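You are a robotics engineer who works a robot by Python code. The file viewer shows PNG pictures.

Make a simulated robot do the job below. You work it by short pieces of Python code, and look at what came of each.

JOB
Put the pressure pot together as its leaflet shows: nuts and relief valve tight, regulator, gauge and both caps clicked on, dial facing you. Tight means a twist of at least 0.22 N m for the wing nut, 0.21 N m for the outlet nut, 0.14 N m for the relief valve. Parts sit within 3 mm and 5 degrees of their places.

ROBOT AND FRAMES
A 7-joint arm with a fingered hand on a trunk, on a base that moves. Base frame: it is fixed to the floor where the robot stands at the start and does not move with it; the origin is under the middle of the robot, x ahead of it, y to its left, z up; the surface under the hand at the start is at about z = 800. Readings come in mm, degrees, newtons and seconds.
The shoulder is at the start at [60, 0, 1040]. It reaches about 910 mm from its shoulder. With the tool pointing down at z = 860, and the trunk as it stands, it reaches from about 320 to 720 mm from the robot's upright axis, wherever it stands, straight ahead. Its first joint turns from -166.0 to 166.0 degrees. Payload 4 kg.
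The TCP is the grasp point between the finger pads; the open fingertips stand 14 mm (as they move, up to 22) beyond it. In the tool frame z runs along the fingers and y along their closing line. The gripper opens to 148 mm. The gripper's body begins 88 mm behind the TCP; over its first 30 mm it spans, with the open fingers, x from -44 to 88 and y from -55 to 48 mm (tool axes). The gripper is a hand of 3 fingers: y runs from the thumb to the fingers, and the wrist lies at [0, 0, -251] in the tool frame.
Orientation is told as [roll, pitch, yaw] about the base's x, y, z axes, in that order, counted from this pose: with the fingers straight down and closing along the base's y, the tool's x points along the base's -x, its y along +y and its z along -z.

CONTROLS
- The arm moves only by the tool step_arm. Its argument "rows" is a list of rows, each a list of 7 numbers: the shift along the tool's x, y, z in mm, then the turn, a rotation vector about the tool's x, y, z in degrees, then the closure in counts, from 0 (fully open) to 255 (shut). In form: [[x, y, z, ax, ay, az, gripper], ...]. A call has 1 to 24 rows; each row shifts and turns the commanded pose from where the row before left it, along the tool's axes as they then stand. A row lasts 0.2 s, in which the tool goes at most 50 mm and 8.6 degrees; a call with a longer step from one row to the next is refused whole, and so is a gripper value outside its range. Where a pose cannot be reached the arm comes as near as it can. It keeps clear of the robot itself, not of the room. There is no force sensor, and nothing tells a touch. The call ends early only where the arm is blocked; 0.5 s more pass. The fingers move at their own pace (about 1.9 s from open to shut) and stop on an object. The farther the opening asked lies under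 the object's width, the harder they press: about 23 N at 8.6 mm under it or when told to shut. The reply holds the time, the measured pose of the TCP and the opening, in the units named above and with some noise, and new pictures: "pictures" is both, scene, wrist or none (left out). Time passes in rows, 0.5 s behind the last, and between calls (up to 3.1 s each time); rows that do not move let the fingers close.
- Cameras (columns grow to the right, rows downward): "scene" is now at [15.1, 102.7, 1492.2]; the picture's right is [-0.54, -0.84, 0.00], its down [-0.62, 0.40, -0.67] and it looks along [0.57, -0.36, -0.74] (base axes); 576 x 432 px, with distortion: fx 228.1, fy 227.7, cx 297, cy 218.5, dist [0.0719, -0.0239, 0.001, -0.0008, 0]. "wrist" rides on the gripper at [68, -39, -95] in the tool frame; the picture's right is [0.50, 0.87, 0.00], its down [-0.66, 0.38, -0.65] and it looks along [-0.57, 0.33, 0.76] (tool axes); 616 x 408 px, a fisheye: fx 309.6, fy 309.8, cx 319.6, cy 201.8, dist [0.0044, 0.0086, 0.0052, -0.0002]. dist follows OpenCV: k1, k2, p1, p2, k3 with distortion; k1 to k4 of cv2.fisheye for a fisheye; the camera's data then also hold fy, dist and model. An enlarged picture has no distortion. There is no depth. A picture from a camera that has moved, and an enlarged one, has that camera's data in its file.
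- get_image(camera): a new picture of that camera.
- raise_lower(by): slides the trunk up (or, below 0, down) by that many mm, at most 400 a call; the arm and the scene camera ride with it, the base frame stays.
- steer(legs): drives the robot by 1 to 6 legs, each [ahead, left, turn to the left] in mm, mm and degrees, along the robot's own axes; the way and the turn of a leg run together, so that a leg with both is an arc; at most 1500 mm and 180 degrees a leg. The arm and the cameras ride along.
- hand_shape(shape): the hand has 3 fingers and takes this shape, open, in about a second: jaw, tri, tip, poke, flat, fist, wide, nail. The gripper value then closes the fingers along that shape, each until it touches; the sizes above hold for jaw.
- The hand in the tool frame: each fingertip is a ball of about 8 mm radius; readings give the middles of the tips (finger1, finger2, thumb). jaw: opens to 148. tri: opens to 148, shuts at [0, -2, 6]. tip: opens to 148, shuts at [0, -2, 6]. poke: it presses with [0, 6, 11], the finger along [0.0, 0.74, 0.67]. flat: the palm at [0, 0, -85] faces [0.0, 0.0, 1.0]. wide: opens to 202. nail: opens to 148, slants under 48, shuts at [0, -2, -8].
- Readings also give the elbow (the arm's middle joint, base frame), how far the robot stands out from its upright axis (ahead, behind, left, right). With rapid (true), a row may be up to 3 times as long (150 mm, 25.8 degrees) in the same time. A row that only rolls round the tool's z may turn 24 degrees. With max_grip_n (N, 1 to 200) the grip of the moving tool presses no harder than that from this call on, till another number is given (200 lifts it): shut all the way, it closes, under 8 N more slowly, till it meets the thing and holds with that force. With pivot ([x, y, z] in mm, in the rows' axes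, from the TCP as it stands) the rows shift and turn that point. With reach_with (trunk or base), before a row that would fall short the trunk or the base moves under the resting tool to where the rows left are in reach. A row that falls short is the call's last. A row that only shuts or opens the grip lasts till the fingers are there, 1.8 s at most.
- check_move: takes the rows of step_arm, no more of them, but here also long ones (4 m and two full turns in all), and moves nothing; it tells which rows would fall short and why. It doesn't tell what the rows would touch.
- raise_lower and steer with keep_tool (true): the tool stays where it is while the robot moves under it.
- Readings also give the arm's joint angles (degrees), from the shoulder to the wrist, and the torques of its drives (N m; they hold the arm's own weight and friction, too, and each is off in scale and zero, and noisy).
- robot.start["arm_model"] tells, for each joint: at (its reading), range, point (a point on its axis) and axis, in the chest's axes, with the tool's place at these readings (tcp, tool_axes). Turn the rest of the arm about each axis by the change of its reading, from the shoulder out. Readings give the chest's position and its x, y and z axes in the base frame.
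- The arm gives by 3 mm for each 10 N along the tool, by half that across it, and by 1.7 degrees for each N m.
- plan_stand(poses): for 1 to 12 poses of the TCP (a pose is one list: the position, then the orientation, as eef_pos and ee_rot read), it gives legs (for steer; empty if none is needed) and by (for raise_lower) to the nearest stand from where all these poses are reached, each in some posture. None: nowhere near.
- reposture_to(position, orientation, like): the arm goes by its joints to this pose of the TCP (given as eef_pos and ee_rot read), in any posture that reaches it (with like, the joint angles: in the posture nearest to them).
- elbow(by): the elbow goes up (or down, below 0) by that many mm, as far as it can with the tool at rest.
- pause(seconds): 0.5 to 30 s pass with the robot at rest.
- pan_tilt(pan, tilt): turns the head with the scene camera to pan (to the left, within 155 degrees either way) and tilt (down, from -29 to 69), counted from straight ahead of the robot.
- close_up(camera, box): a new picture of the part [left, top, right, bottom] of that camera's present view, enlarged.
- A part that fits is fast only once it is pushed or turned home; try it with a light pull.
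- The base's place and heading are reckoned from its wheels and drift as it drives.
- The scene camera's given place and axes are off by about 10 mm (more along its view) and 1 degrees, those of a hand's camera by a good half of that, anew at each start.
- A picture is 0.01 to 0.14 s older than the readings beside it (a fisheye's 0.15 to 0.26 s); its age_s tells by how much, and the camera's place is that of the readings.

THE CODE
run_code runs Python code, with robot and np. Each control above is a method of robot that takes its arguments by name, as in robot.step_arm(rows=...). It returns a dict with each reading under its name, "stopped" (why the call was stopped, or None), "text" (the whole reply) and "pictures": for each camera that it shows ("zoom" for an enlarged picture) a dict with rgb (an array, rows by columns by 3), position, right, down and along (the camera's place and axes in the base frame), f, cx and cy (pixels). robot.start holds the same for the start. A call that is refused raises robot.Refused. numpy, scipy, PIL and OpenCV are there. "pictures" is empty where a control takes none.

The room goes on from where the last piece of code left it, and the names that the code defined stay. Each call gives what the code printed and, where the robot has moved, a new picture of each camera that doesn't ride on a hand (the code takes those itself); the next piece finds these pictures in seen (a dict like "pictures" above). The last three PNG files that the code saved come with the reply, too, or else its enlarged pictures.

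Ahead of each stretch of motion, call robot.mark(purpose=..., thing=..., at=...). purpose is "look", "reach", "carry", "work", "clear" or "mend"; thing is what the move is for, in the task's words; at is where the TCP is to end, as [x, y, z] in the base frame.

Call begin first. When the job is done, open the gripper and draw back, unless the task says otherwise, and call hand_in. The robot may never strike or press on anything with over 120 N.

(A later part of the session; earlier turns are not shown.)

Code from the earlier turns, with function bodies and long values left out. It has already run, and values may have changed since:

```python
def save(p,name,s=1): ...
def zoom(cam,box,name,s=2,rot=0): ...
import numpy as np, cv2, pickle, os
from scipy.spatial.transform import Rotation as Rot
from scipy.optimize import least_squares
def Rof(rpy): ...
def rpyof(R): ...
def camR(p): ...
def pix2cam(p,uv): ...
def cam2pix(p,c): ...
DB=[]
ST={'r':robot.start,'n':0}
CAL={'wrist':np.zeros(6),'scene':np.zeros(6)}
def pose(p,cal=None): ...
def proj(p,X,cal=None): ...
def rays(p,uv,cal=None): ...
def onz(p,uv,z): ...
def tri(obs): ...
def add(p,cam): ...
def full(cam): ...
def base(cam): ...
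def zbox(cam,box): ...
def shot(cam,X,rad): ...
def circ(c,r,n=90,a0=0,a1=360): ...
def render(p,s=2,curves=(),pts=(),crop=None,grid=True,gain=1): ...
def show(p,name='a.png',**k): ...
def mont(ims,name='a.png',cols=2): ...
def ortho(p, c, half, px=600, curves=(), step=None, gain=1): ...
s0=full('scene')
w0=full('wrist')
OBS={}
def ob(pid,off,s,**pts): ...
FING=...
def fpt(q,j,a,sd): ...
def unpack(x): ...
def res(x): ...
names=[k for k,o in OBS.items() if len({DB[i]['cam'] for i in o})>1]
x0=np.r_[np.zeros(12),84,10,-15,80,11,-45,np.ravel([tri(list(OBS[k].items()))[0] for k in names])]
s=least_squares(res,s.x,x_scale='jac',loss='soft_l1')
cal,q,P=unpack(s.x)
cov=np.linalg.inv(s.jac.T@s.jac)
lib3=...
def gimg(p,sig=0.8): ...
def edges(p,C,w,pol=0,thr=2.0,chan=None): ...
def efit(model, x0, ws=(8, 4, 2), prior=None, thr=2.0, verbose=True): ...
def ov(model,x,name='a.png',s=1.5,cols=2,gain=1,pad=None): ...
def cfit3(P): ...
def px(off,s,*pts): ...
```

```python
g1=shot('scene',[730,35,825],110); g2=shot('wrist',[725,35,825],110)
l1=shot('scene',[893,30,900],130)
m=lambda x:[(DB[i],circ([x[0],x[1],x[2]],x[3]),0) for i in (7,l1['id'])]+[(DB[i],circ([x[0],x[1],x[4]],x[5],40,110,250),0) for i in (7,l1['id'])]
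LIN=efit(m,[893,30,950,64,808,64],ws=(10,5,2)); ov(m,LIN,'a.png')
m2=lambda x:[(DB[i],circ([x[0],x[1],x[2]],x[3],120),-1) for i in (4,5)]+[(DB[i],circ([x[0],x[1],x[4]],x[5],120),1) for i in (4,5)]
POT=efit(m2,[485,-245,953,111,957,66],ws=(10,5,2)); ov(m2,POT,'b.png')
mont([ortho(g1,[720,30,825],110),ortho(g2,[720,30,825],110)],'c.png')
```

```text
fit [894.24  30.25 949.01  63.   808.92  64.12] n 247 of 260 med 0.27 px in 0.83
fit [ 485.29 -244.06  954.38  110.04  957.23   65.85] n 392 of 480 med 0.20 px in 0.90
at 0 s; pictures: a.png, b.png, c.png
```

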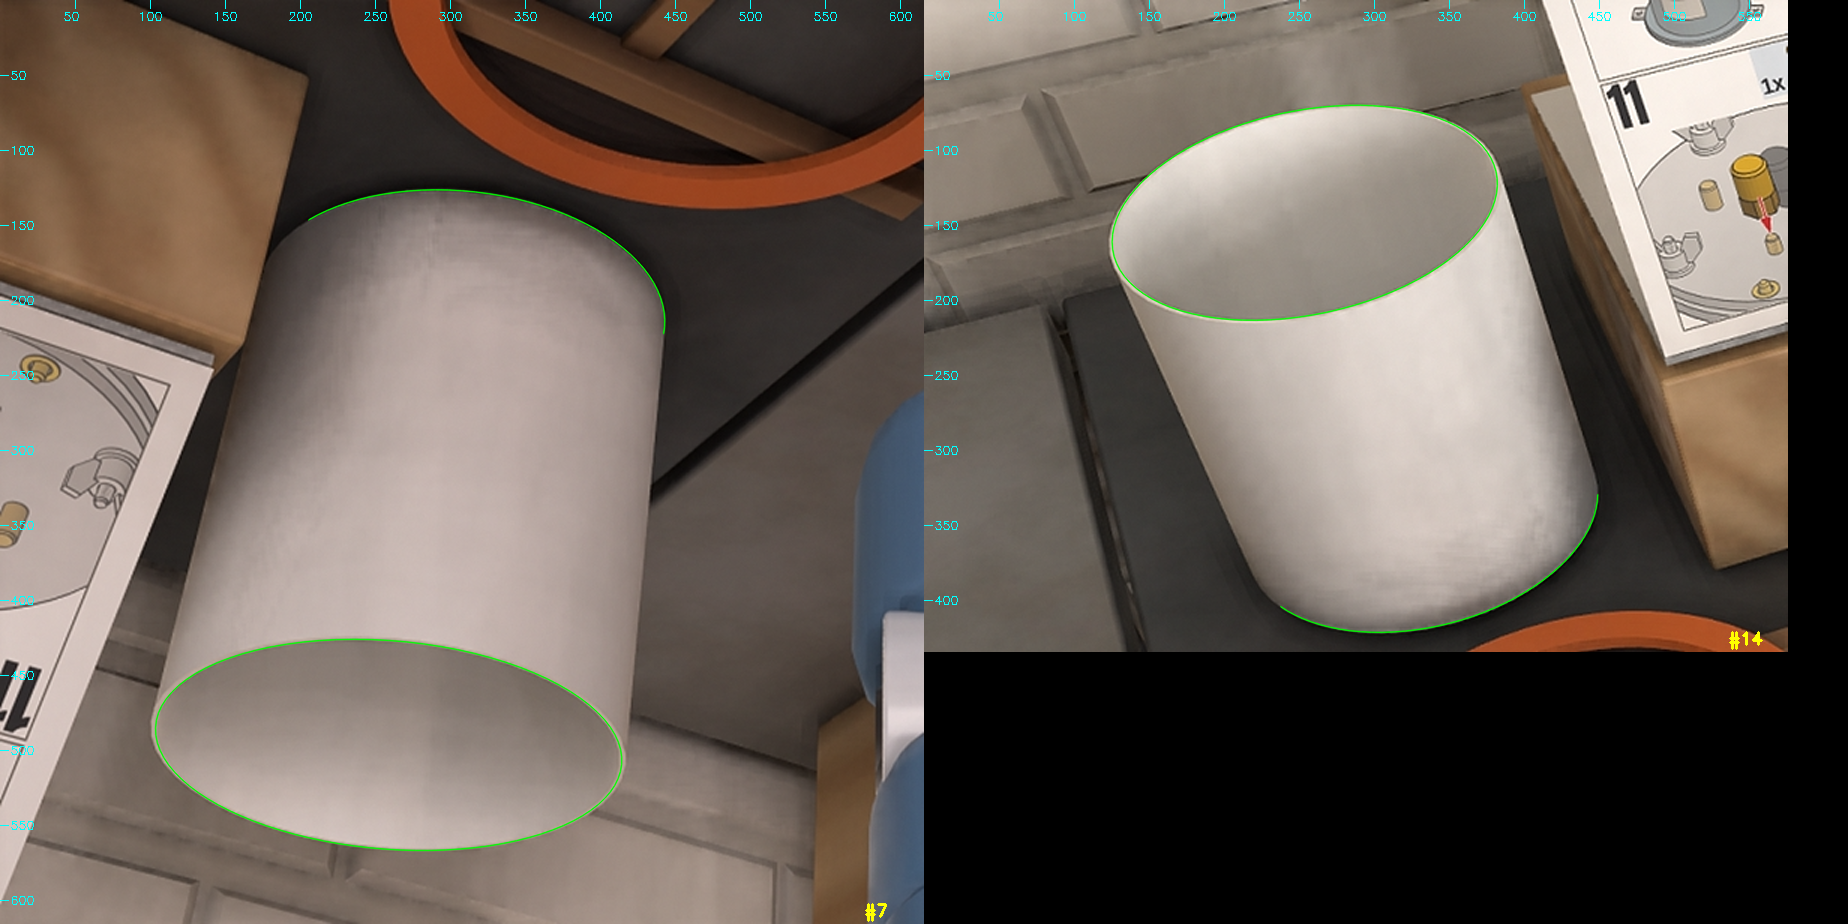

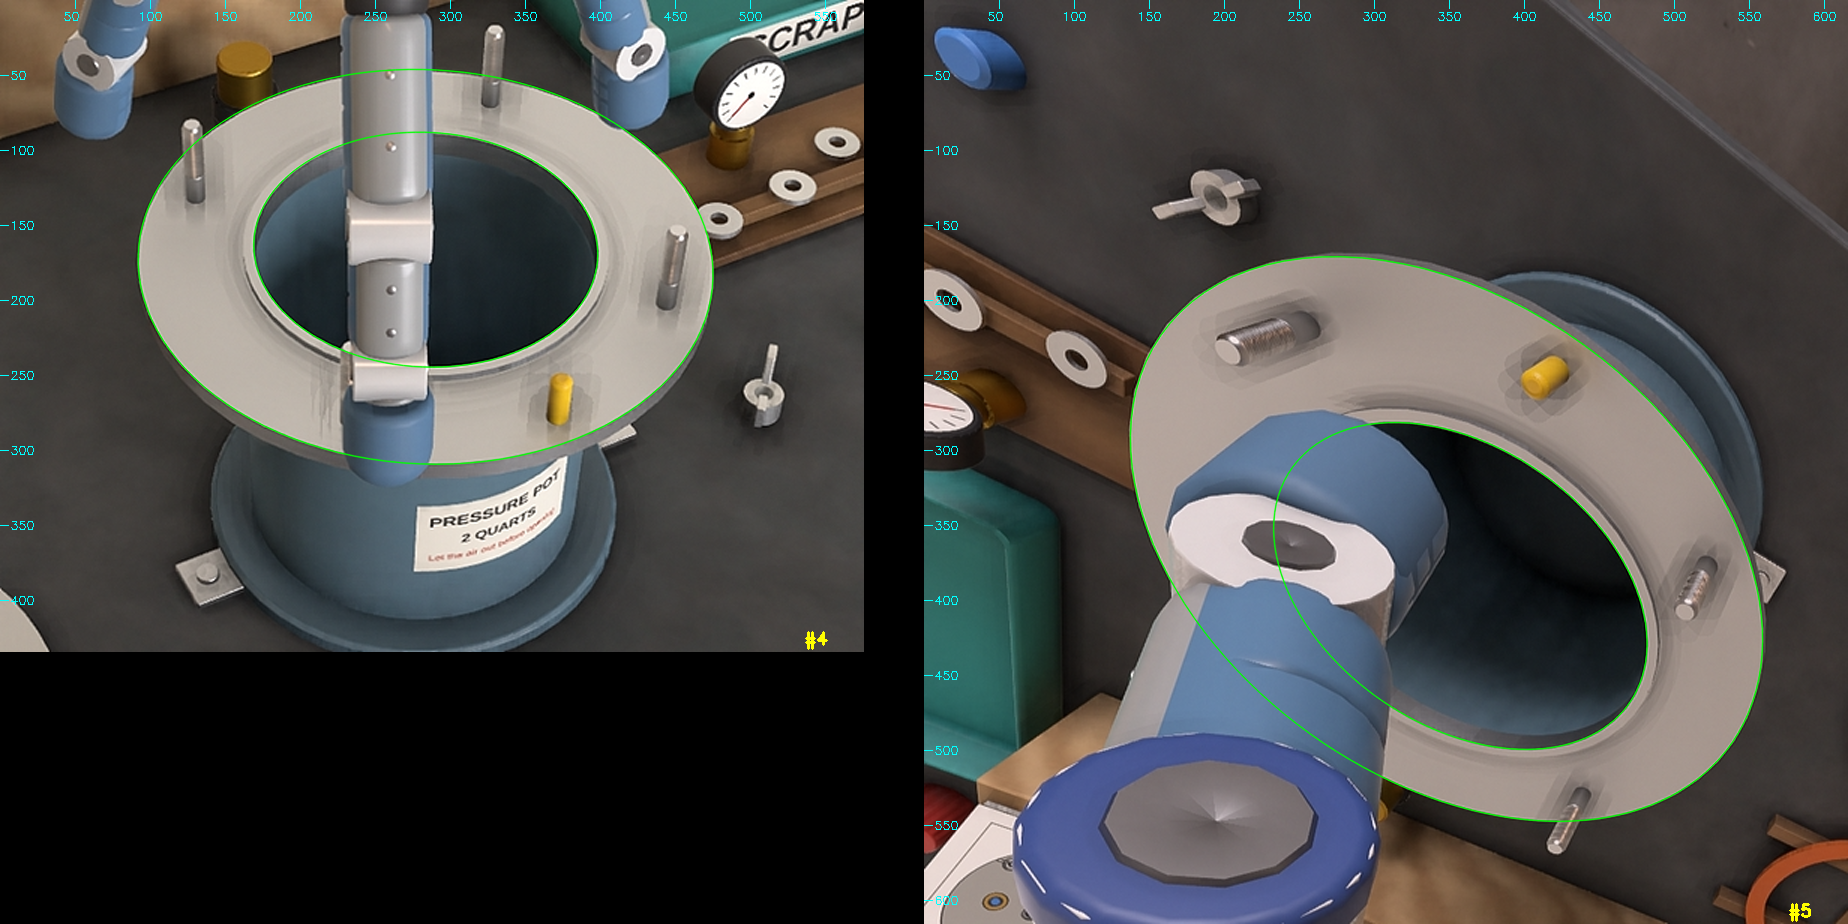

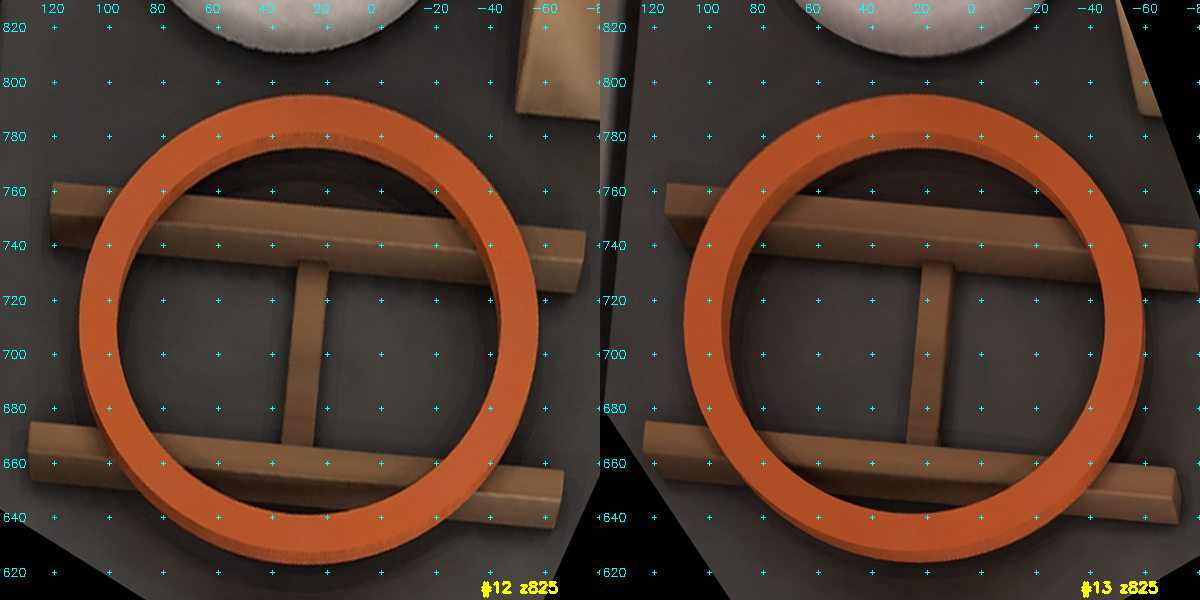

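```python
print(onz(DB[14],px((924,0),1.5,(1065,298),(1560,195)),807))
lib4=r'''
from scipy.spatial.transform import Slerp
AM=robot.start['arm_model']
def fk(qs):
    T=np.eye(4)
    for a,q0,p,q in zip(AM['axis'],AM['at'],AM['point'],qs):
        a=np.array(a)/np.linalg.norm(a); R=Rot.from_rotvec(a*np.radians(q-q0)).as_matrix(); M=np.eye(4); M[:3,:3]=R; M[:3,3]=np.array(p)-R@np.array(p); T=T@M
    return T[:3,:3]@np.array(AM['tcp'])+T[:3,3], T[:3,:3]@np.array(AM['tool_axes']).T
CMD={'p':np.array(robot.start['eef_pos']),'R':Rof(robot.start['ee_rot']),'g':0}
LOG=[]
def upd(r,sync=False,quiet=False):
    ST['r']=r; ST['n']+=1; LOG.append({k:v for k,v in r.items() if k!='pictures'})
    if sync: CMD['p']=np.array(r['eef_pos']); CMD['R']=Rof(r['ee_rot'])
    if not quiet: stat()
    return r
def stat():
    r=ST['r']; e=np.array(r['eef_pos'])-CMD['p']; er=np.degrees(Rot.from_matrix(Rof(r['ee_rot'])@CMD['R'].T).as_rotvec())
    print('t',r['clock'],'pos',r['eef_pos'],'rot',r['ee_rot'],'err',e,er,'gap',r['finger_gap'],'g',CMD['g'],'\n  q',r['joint angles'],'tq',r['joint torques'],'\n  tips',r['fingertips'],'chest',r['chest position'], ('STOPPED '+str(r['stopped'])) if r['stopped'] else '')
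def mkrows(P,Rs,G,p=None,R=None):
    p=CMD['p'] if p is None else p; R=CMD['R'] if R is None else R; rows=[]
    for p2,R2,g in zip(P,Rs,G):
        rows.append([*map(float,R.T@(p2-p)),*map(float,np.degrees(Rot.from_matrix(R.T@R2).as_rotvec())),int(round(g))]); p,R=p2,R2
    return rows
def plan(wps,v=42,w=7.5,blend=40,vend=None):
    # wps: (pos, rpy|R|None, grip|None); smooth path with eased ends
    P=[CMD['p']];Rs=[CMD['R']];G=[CMD['g']]
    for wp in wps:
        p,r,g=(list(wp)+[None,None])[:3]
        P.append(P[-1] if p is None else np.array(p,float)); Rs.append(Rs[-1] if r is None else (np.array(r) if np.ndim(r)==2 else Rof(r))); G.append(G[-1] if g is None else g)
    P=np.array(P); RR=Rot.from_matrix(np.array(Rs))
    d=np.linalg.norm(np.diff(P,axis=0),axis=1); an=np.degrees((RR[:-1].inv()*RR[1:]).magnitude())
    L=np.maximum(np.maximum(d/v,an/w),1e-3); S=np.r_[0,np.cumsum(L)]
    vend=vend or v/5; a=0.45
    ss=np.linspace(0,S[-1],800); sp=np.minimum(1,np.minimum(np.sqrt(.3**2+2*a*ss),np.sqrt((vend/v)**2+2*a*.6*(S[-1]-ss))))
    t=np.r_[0,np.cumsum(np.diff(ss)/sp[1:])]; n=max(1,int(np.ceil(t[-1]))); s=np.interp(np.linspace(0,t[-1],n+1)[1:],t,ss); s[-1]=S[-1]
    f=lambda s:np.array([np.interp(s,S,P[:,k]) for k in range(3)]).T
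    out=f(s)
    for i in range(1,len(P)-1):
        b=min(blend/v,L[i-1]/2,L[i]/2); m=np.abs(s-S[i])<b
        if m.any():
            u=((s[m]-S[i]+b)/2/b)[:,None]; out[m]=(1-u)**2*f(np.array([S[i]-b]))+2*u*(1-u)*P[i]+u*u*f(np.array([S[i]+b]))
    return out,Slerp(S,RR)(np.clip(s,0,S[-1])).as_matrix(),np.interp(s,S,G)
def run(P,Rs,G,quiet=False,**k):
    for i in range(0,len(P),24):
        rows=mkrows(P[i:i+24],Rs[i:i+24],G[i:i+24]); r=robot.step_arm(rows=rows,**k)
        j=min(i+24,len(P))-1; CMD.update(p=np.array(P[j]),R=np.array(Rs[j]),g=int(round(G[j])))
        upd(r,quiet=quiet or j<len(P)-1)
        if r['stopped']: print('STOP',r['text']); break
    return r
def go(*wps,v=42,w=7.5,blend=40,vend=None,check=True,**k):
    P,Rs,G=plan(wps,v,w,blend,vend)
    return run(P,Rs,G,**k)
def chk(*wps,**k):
    P,Rs,G=plan(wps,**k); n=len(P); idx=np.unique(np.linspace(0,n-1,min(n,24)).round().astype(int))
    print(n,'rows:',robot.check_move(rows=mkrows(P[idx],Rs[idx],G[idx]))['text'])
def grip(g,quiet=False,extra=0,**k):
    r=robot.step_arm(rows=[[0,0,0,0,0,0,int(g)]]*(1+extra),**k); CMD['g']=int(g); return upd(r,quiet=quiet)
def mark(purpose,thing,at): robot.mark(purpose=purpose,thing=thing,at=[round(float(a),1) for a in at])
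'''
open('lib4.py','w').write(lib4); exec(lib4)
print(fk(robot.start['joint angles']))
# reference close-ups from this pose, for calibration later
ref0=[shot('scene',[550,-530,820],110),shot('scene',[420,-480,820],120)]
mont([render(p,s=1.5) for p in ref0])
```

```text
[[1108.9   114.36  807.  ]
 [1074.15  -84.06  807.  ]]
(array([ 340.19, -121.05,  105.84]), array([[-1., -0.,  0.],
       [-0.,  1., -0.],
       [-0., -0., -1.]]))
at 0 s; pictures: a.png
```

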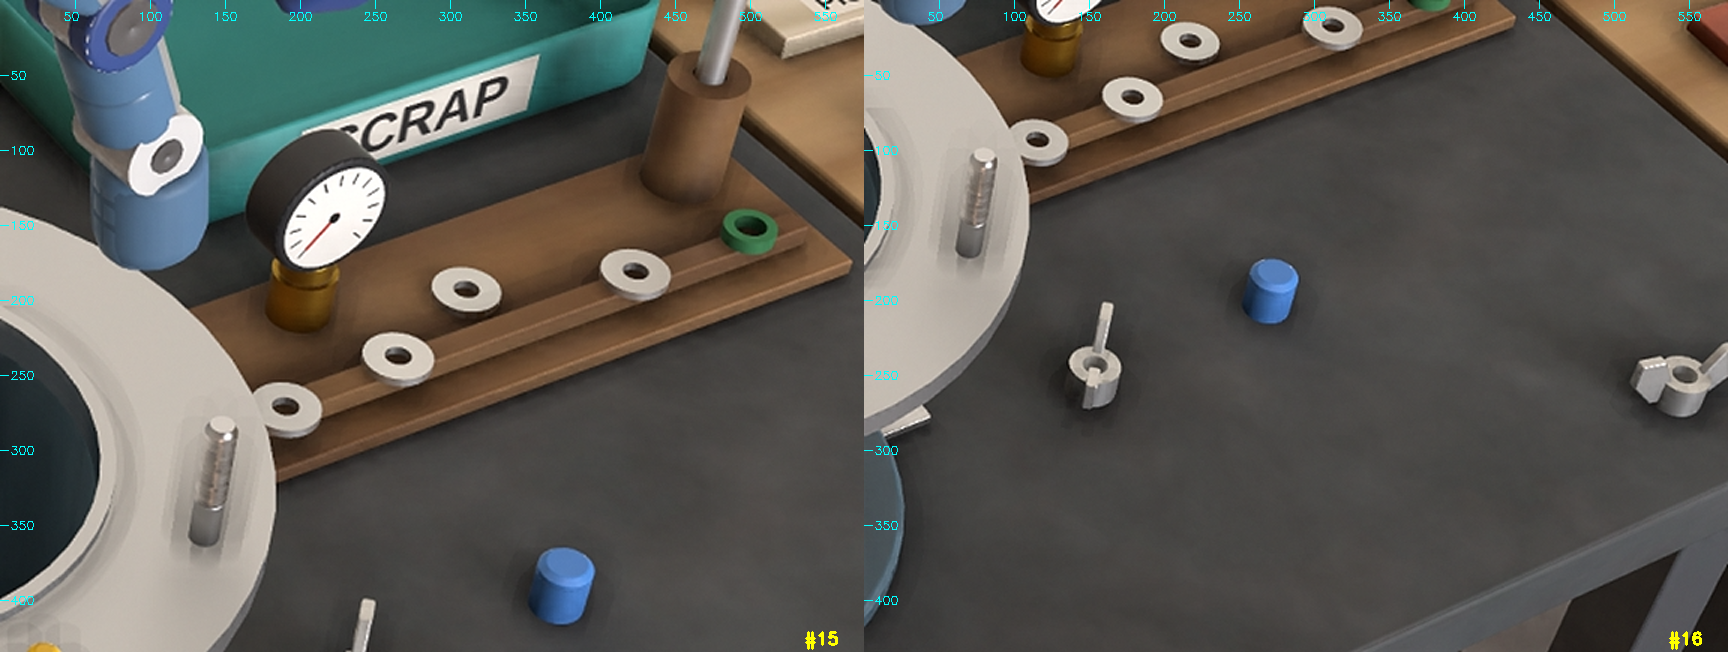

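```python
mark('reach','liner',[894,30,948])
r=robot.raise_lower(by=115); upd(r,sync=True); print(r['text'])
s1=full('scene'); w1=full('wrist')
a=shot('scene',[503,38,815],125); b=shot('wrist',[503,38,815],125)
c=shot('scene',[485,-244,940],135); d=shot('wrist',[485,-244,955],135)
mont([render(p,s=1.3) for p in (a,b,c,d)],'a.png')
e=zbox('wrist',[330,0,616,200]); show(e,'b.png',s=1.6,gain=1.6)
```

```text
t 1.9 pos [340.4, -120.7, 1259.8] rot [0.0, 0.0, 0.0] err [0. 0. 0.] [0. 0. 0.] gap 148.0 g 0 
  q [-53.2, -22.9, -55.5, 102.9, -18.7, 90.6, -90.2] tq [0.18, 1.88, 2.75, -6.6, -0.05, 0.13, -0.03] 
  tips [[71.5, 40.2, 6.3], [-71.8, 40.6, 5.9], [0.3, -82.7, 5.1]] chest [1.0, 0.4, 1155.4] 
clock: 1.9
eef_pos: [340.4, -120.7, 1259.8]
ee_rot: [0.0, 0.0, 0.0]
finger_gap: 148.0
shape: jaw
fingertips: [[71.5, 40.2, 6.3], [-71.8, 40.6, 5.9], [0.3, -82.7, 5.1]]
joint angles: [-53.2, -22.9, -55.5, 102.9, -18.7, 90.6, -90.2]
joint torques: [0.18, 1.88, 2.75, -6.6, -0.05, 0.13, -0.03]
elbow: [17.6, -108.0, 1471.8]
trunk travel left (down, up): [-590.0, 0.0]
robot x, y, heading: [1.3, 3.0, 0.2]
stands out: [422.0, 285.0, 310.0, 261.0]
chest position: [1.0, 0.4, 1155.4]
chest axes: [[1.0, 0.0, 0.0], [0.0, 1.0, 0.0], [0.0, 0.0, 1.0]]
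head pan, tilt: [-32.7, 47.6]
at 2 s; pictures: scene, a.png, b.png
```

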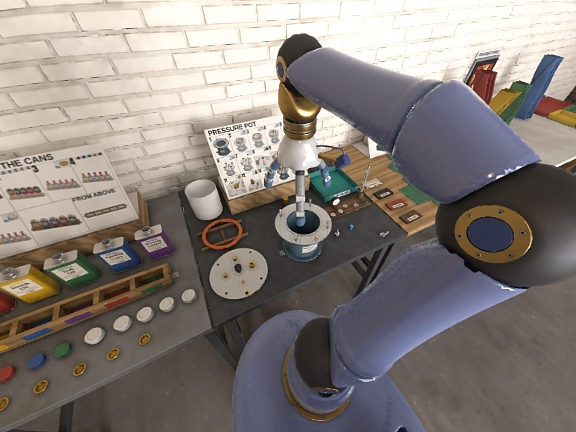

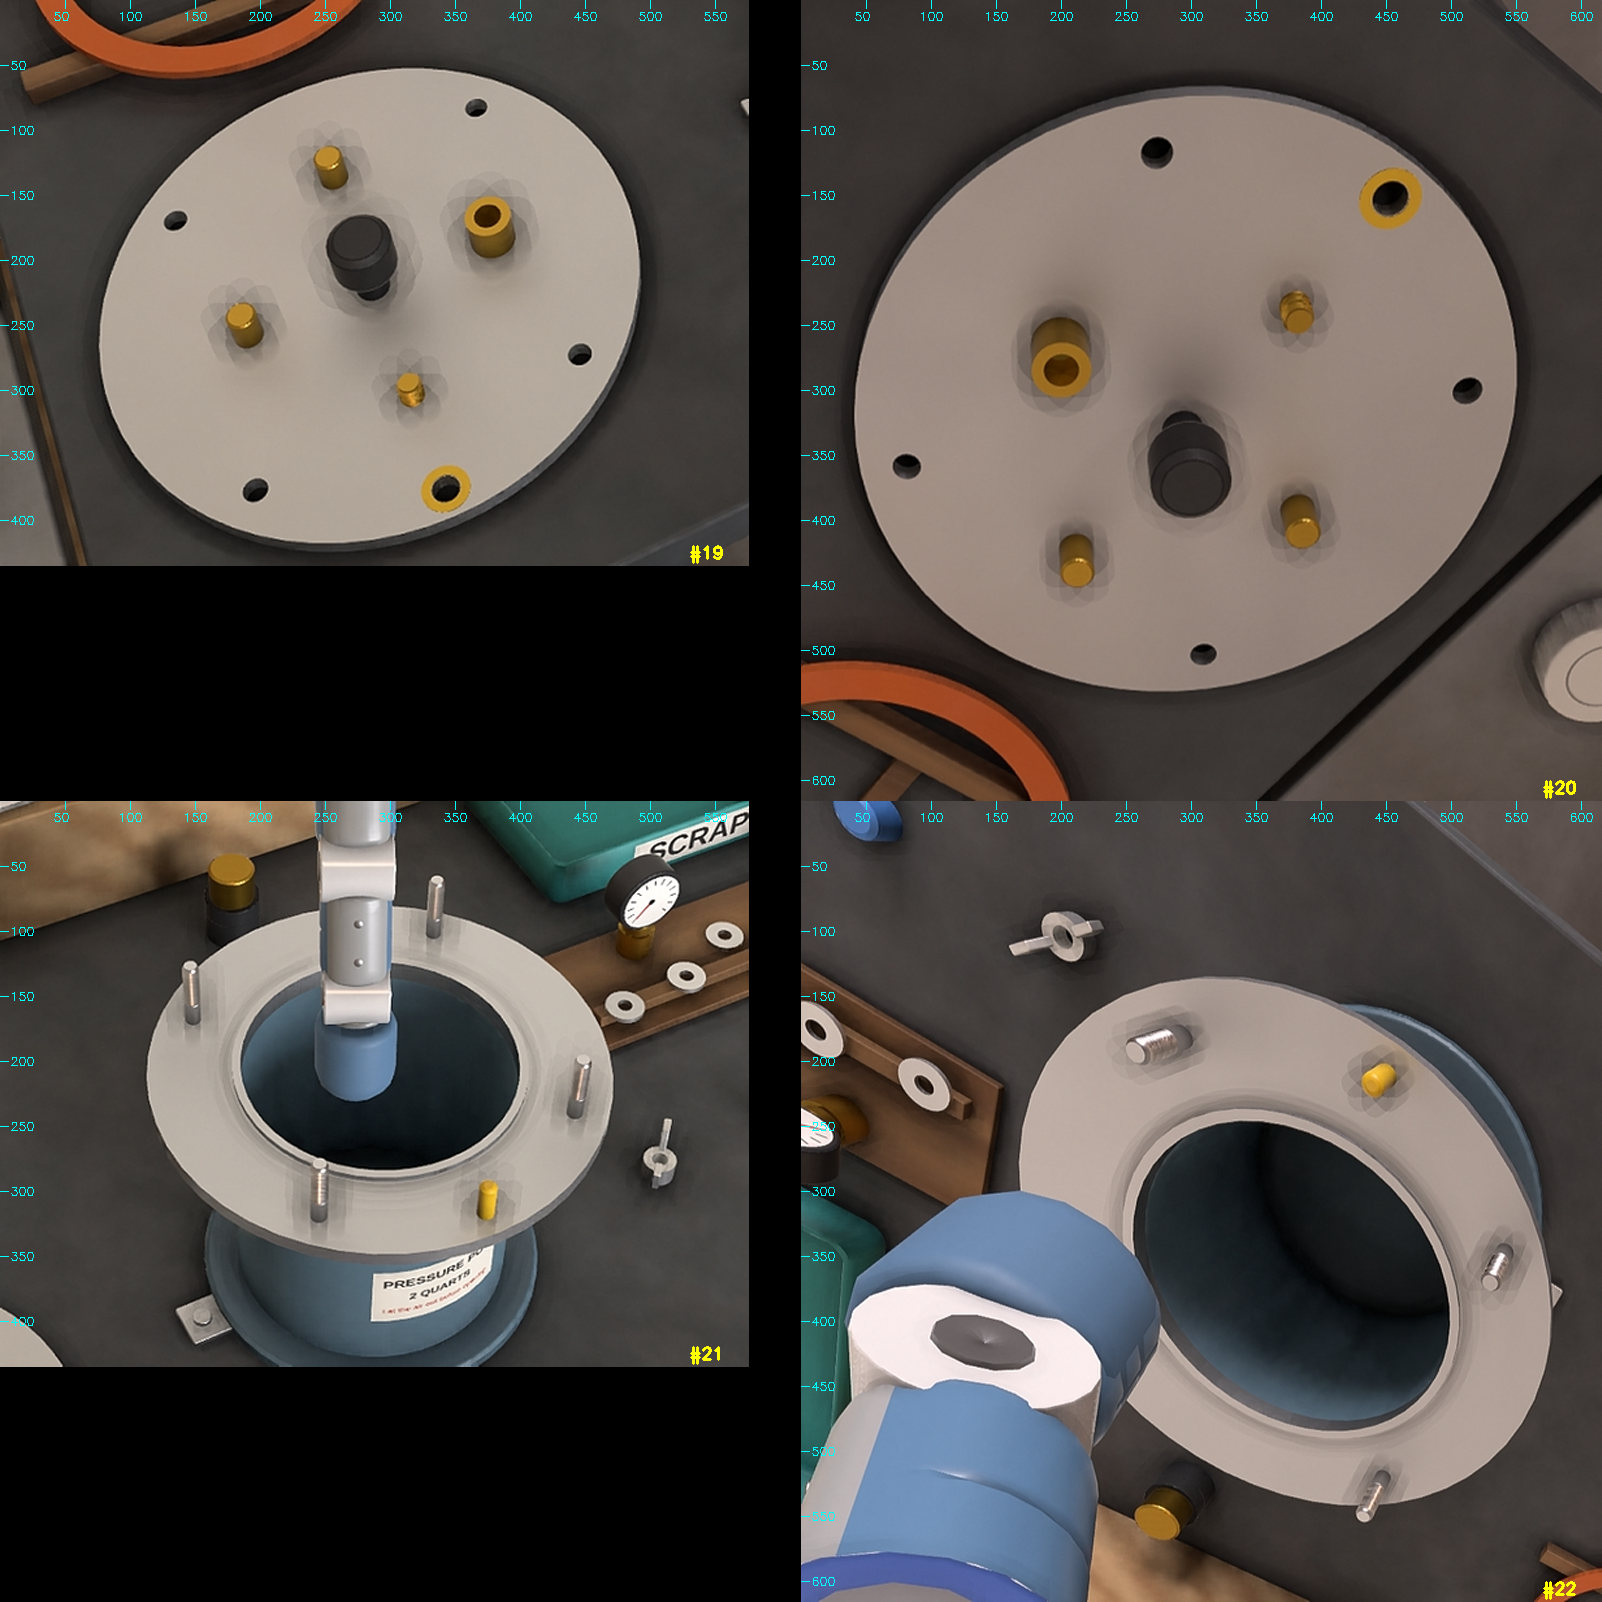

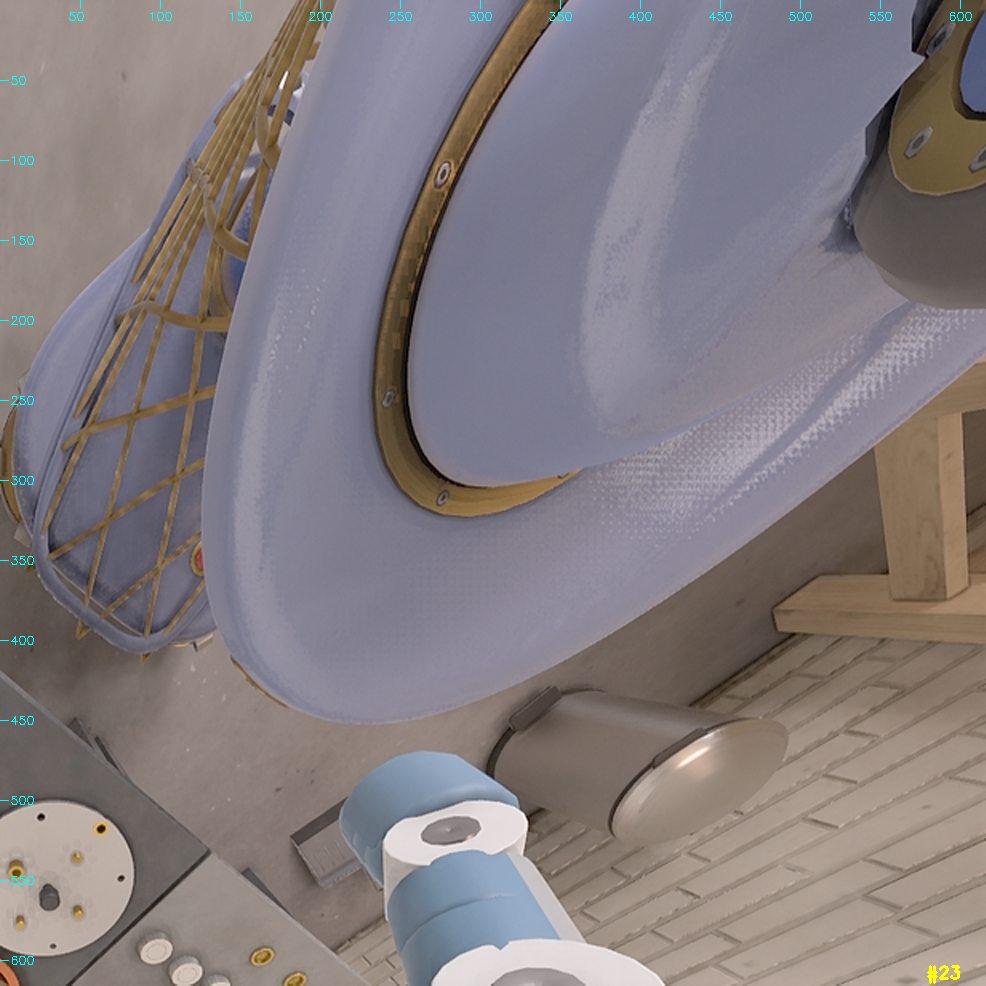

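```python
for a,b in ((w0,w1),(s0,s1)): print(a['position'],b['position'],a['along']*100,b['along']*100,a['right']*100,b['right']*100)
# plate rim: scene silhouette vs wrist silhouette
sil=px((0,0),1,(234,400),(240,360),(256,330),(275,315),(295,310),(315,314))
wil=px((0,0),1.6,(204,500),(215,640),(260,690),(370,723),(520,680),(700,575))
for z in (900,930,960,990):
    print(z,onz(s1,sil,z)[:,:2].round().tolist(),onz(DB[23],wil,z)[:,:2].round().tolist())
for x in (760,780,800,820,840,860):
    print(x,robot.plan_stand(poses=[[x,30,945,0,0,-60]])['text'].replace('\n',' '))
```

```text
[ 270.5 -160.1 1241.8] [ 271.9 -160.3 1354.4] [ 56.62  32.8  -75.62] [ 56.61  32.66 -75.69] [-50.18  86.5   -0.06] [-49.86  86.69   0.11]
[  15.1  102.7 1492.2] [  15.1  102.7 1606.6] [ 56.73 -36.39 -73.88] [ 56.73 -36.39 -73.88] [-53.99 -84.17   0.  ] [-53.99 -84.17   0.  ]
900 [[132.0, 188.0], [201.0, 145.0], [245.0, 78.0], [252.0, 12.0], [232.0, -48.0], [189.0, -93.0]] [[172.0, -66.0], [223.0, -2.0], [228.0, 55.0], [197.0, 157.0], [118.0, 234.0], [21.0, 275.0]]
930 [[127.0, 185.0], [193.0, 143.0], [235.0, 79.0], [241.0, 15.0], [222.0, -41.0], [181.0, -85.0]] [[180.0, -73.0], [226.0, -13.0], [231.0, 41.0], [203.0, 136.0], [129.0, 208.0], [38.0, 246.0]]
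960 [[122.0, 181.0], [185.0, 142.0], [225.0, 80.0], [231.0, 19.0], [213.0, -35.0], [173.0, -77.0]] [[187.0, -80.0], [230.0, -24.0], [235.0, 26.0], [208.0, 114.0], [140.0, 181.0], [56.0, 216.0]]
990 [[117.0, 178.0], [176.0, 140.0], [215.0, 81.0], [221.0, 23.0], [203.0, -29.0], [166.0, -69.0]] [[194.0, -86.0], [234.0, -35.0], [238.0, 11.0], [214.0, 93.0], [150.0, 154.0], [73.0, 187.0]]
760 legs: [[150.0, 0.0, 0.0]] by: 0.0
780 legs: [[150.0, 0.0, 0.0]] by: 0.0
800 legs: [[150.0, 0.0, 0.0]] by: 0.0
820 legs: [[150.0, 0.0, 0.0]] by: 0.0
840 legs: [[375.0, -225.0, 0.0], [0.0, 0.0, 15.0]] by: -300.0
860 legs: [[375.0, -225.0, 0.0], [0.0, 0.0, 15.0]] by: -300.0
at 2 s; pictures: scene
```

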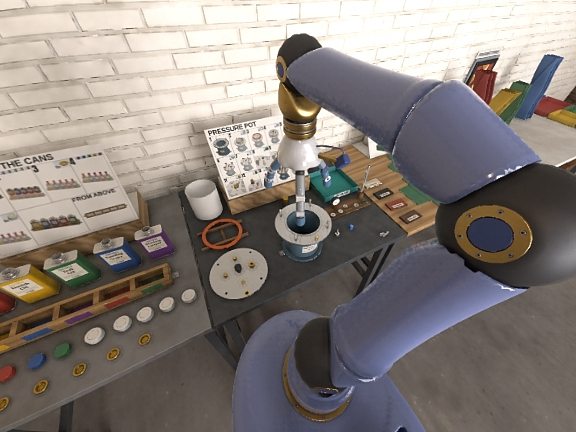

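```python
print(onz(DB[11],px((0,0),1.6,(108,716),(55,788),(240,828)),0))
for h in (100,200,300): print(h,onz(DB[11],px((0,0),1.6,(520,240),(750,298),(855,333),(960,390)),h)[:,:2].round().tolist(), onz(DB[10],px((0,0),1.6,(3,440),(25,340),(80,245),(165,175),(250,680)),h)[:,:2].round().tolist())
print(tri([(10,px((0,0),1.6,(90,642))[0]),(23,px((0,0),1.6,(80,637))[0])]))
print(onz(DB[9],px((0,0),2,(765,360),(283,632)),0))
mont([ortho(10,[150,0,150],400,px=800,gain=1.6),ortho(23,[150,0,150],400,px=800,gain=1.6)])
```

```text
[[397.89 132.95   0.  ]
 [431.98 129.71   0.  ]
 [404.25 209.86   0.  ]]
100 [[194.0, 145.0], [165.0, 229.0], [153.0, 270.0], [146.0, 316.0]] [[121.0, -248.0], [23.0, -268.0], [-80.0, -244.0], [-175.0, -179.0], [146.0, 358.0]]
200 [[201.0, 118.0], [175.0, 194.0], [164.0, 231.0], [158.0, 274.0]] [[135.0, -240.0], [45.0, -259.0], [-48.0, -237.0], [-135.0, -178.0], [158.0, 312.0]]
300 [[208.0, 91.0], [185.0, 160.0], [175.0, 193.0], [169.0, 232.0]] [[149.0, -233.0], [68.0, -250.0], [-17.0, -230.0], [-95.0, -176.0], [169.0, 266.0]]
(array([264.07,  -0.58, 293.09]), [0.79, 0.79])
[[ 345.69 -642.6     0.  ]
 [ 411.83  236.71    0.  ]]
at 2 s; pictures: a.png
```

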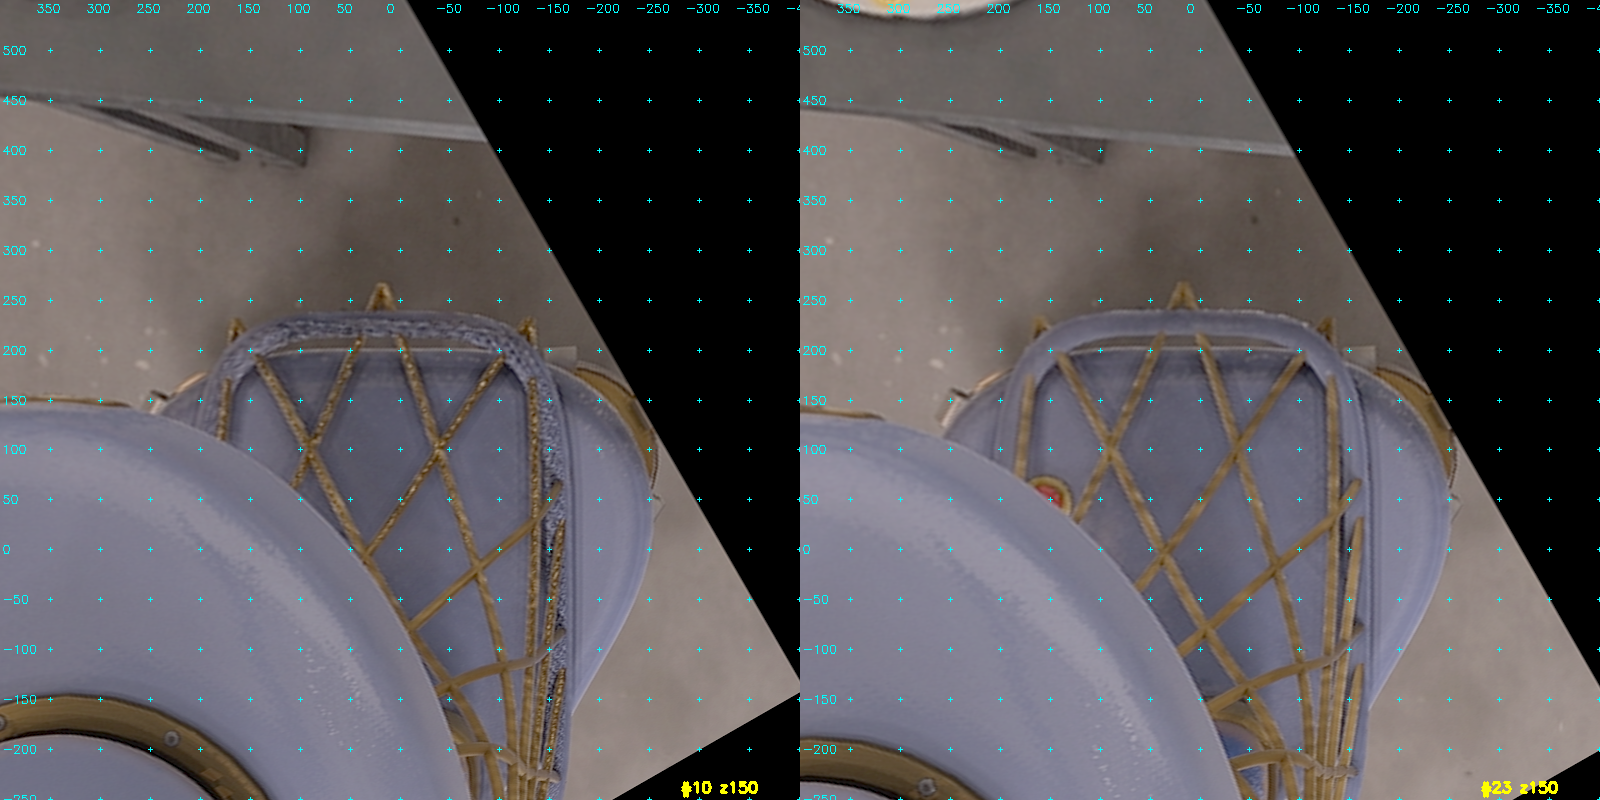

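```python
r=robot.steer(legs=[[190,-60,0]]); upd(r,sync=True); print(r['text'])
s2=full('scene'); w2=full('wrist'); show(w2,'a.png',s=2); show(s2,'b.png',s=2)
```

```text
t 4.1 pos [532.9, -183.3, 1260.6] rot [0.0, 0.1, -0.2] err [0. 0. 0.] [0. 0. 0.] gap 148.0 g 0 
  q [-53.2, -22.9, -55.4, 102.8, -18.7, 90.7, -90.2] tq [-0.04, 1.99, 2.31, -6.4, -0.01, 0.07, -0.04] 
  tips [[71.5, 40.2, 6.3], [-71.8, 40.6, 5.9], [0.3, -82.7, 5.1]] chest [192.8, -60.3, 1155.2] 
clock: 4.1
eef_pos: [532.9, -183.3, 1260.6]
ee_rot: [0.0, 0.1, -0.2]
finger_gap: 148.0
shape: jaw
fingertips: [[71.5, 40.2, 6.3], [-71.8, 40.6, 5.9], [0.3, -82.7, 5.1]]
joint angles: [-53.2, -22.9, -55.4, 102.8, -18.7, 90.7, -90.2]
joint torques: [-0.04, 1.99, 2.31, -6.4, -0.01, 0.07, -0.04]
elbow: [210.6, -169.1, 1473.0]
trunk travel left (down, up): [-590.0, 0.0]
robot x, y, heading: [192.8, -63.0, -0.1]
stands out: [423.0, 345.0, 311.0, 313.0]
chest position: [192.8, -60.3, 1155.2]
chest axes: [[1.0, -0.003, -0.0002], [0.003, 1.0, 0.0002], [0.0002, -0.0002, 1.0]]
head pan, tilt: [-32.7, 47.6]
at 4 s; pictures: scene, a.png, b.png
```

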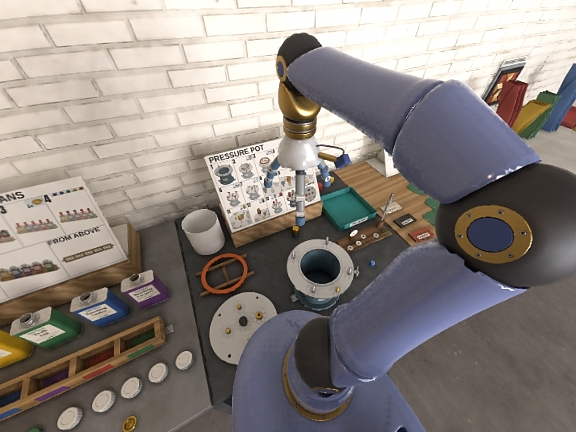

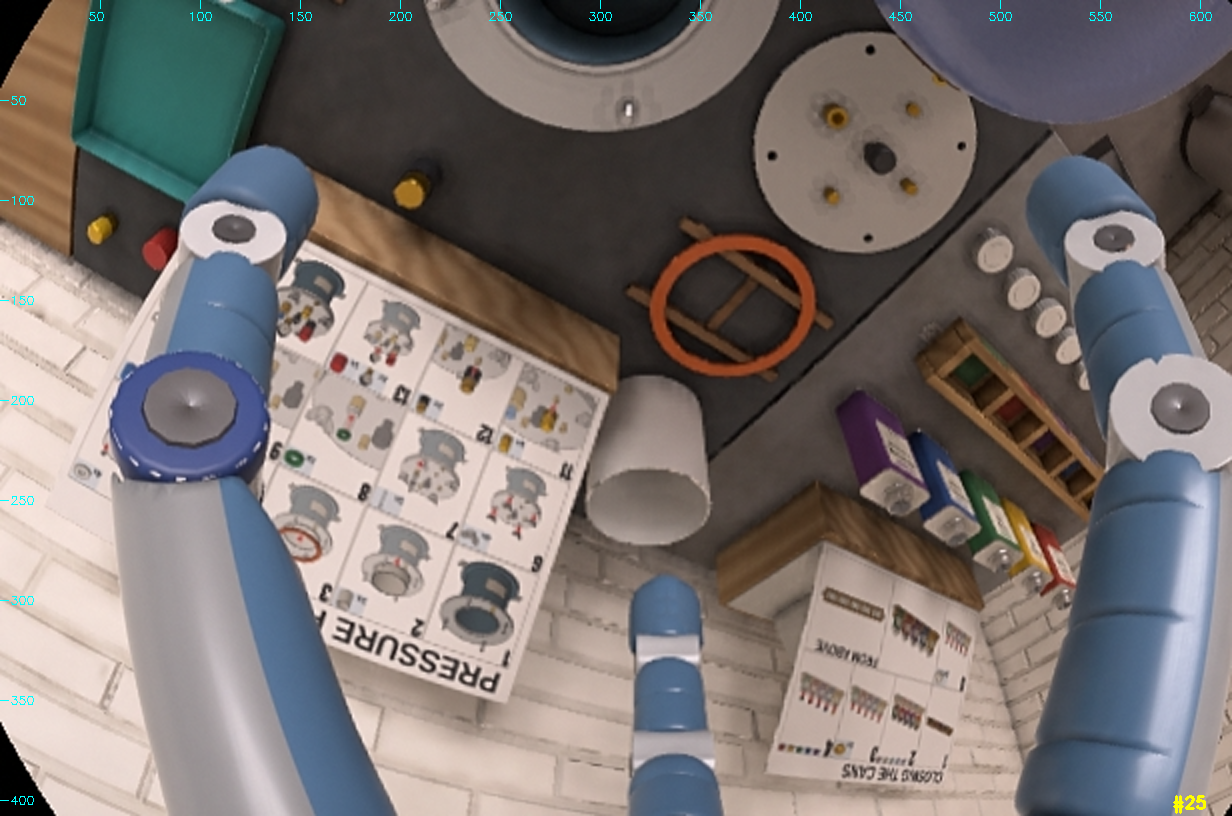

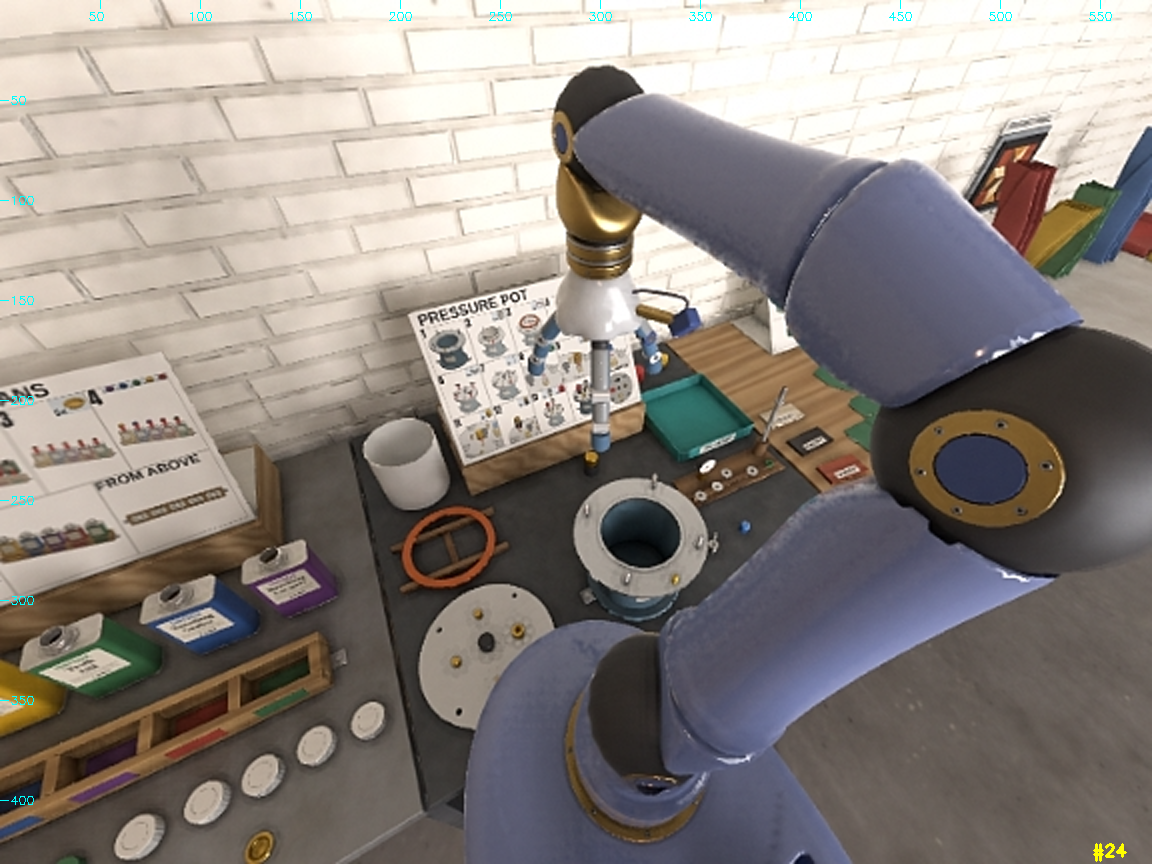

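```python
a=zbox('scene',[270,160,330,215]); show(a,'a.png',s=2)
b=zbox('wrist',[120,0,320,130]); show(b,'b.png',s=2,gain=1.5)
c=zbox('wrist',[200,0,400,40]); show(c,'c.png',s=2,gain=1.5)
```

```text
at 4 s; pictures: a.png, b.png, c.png
```

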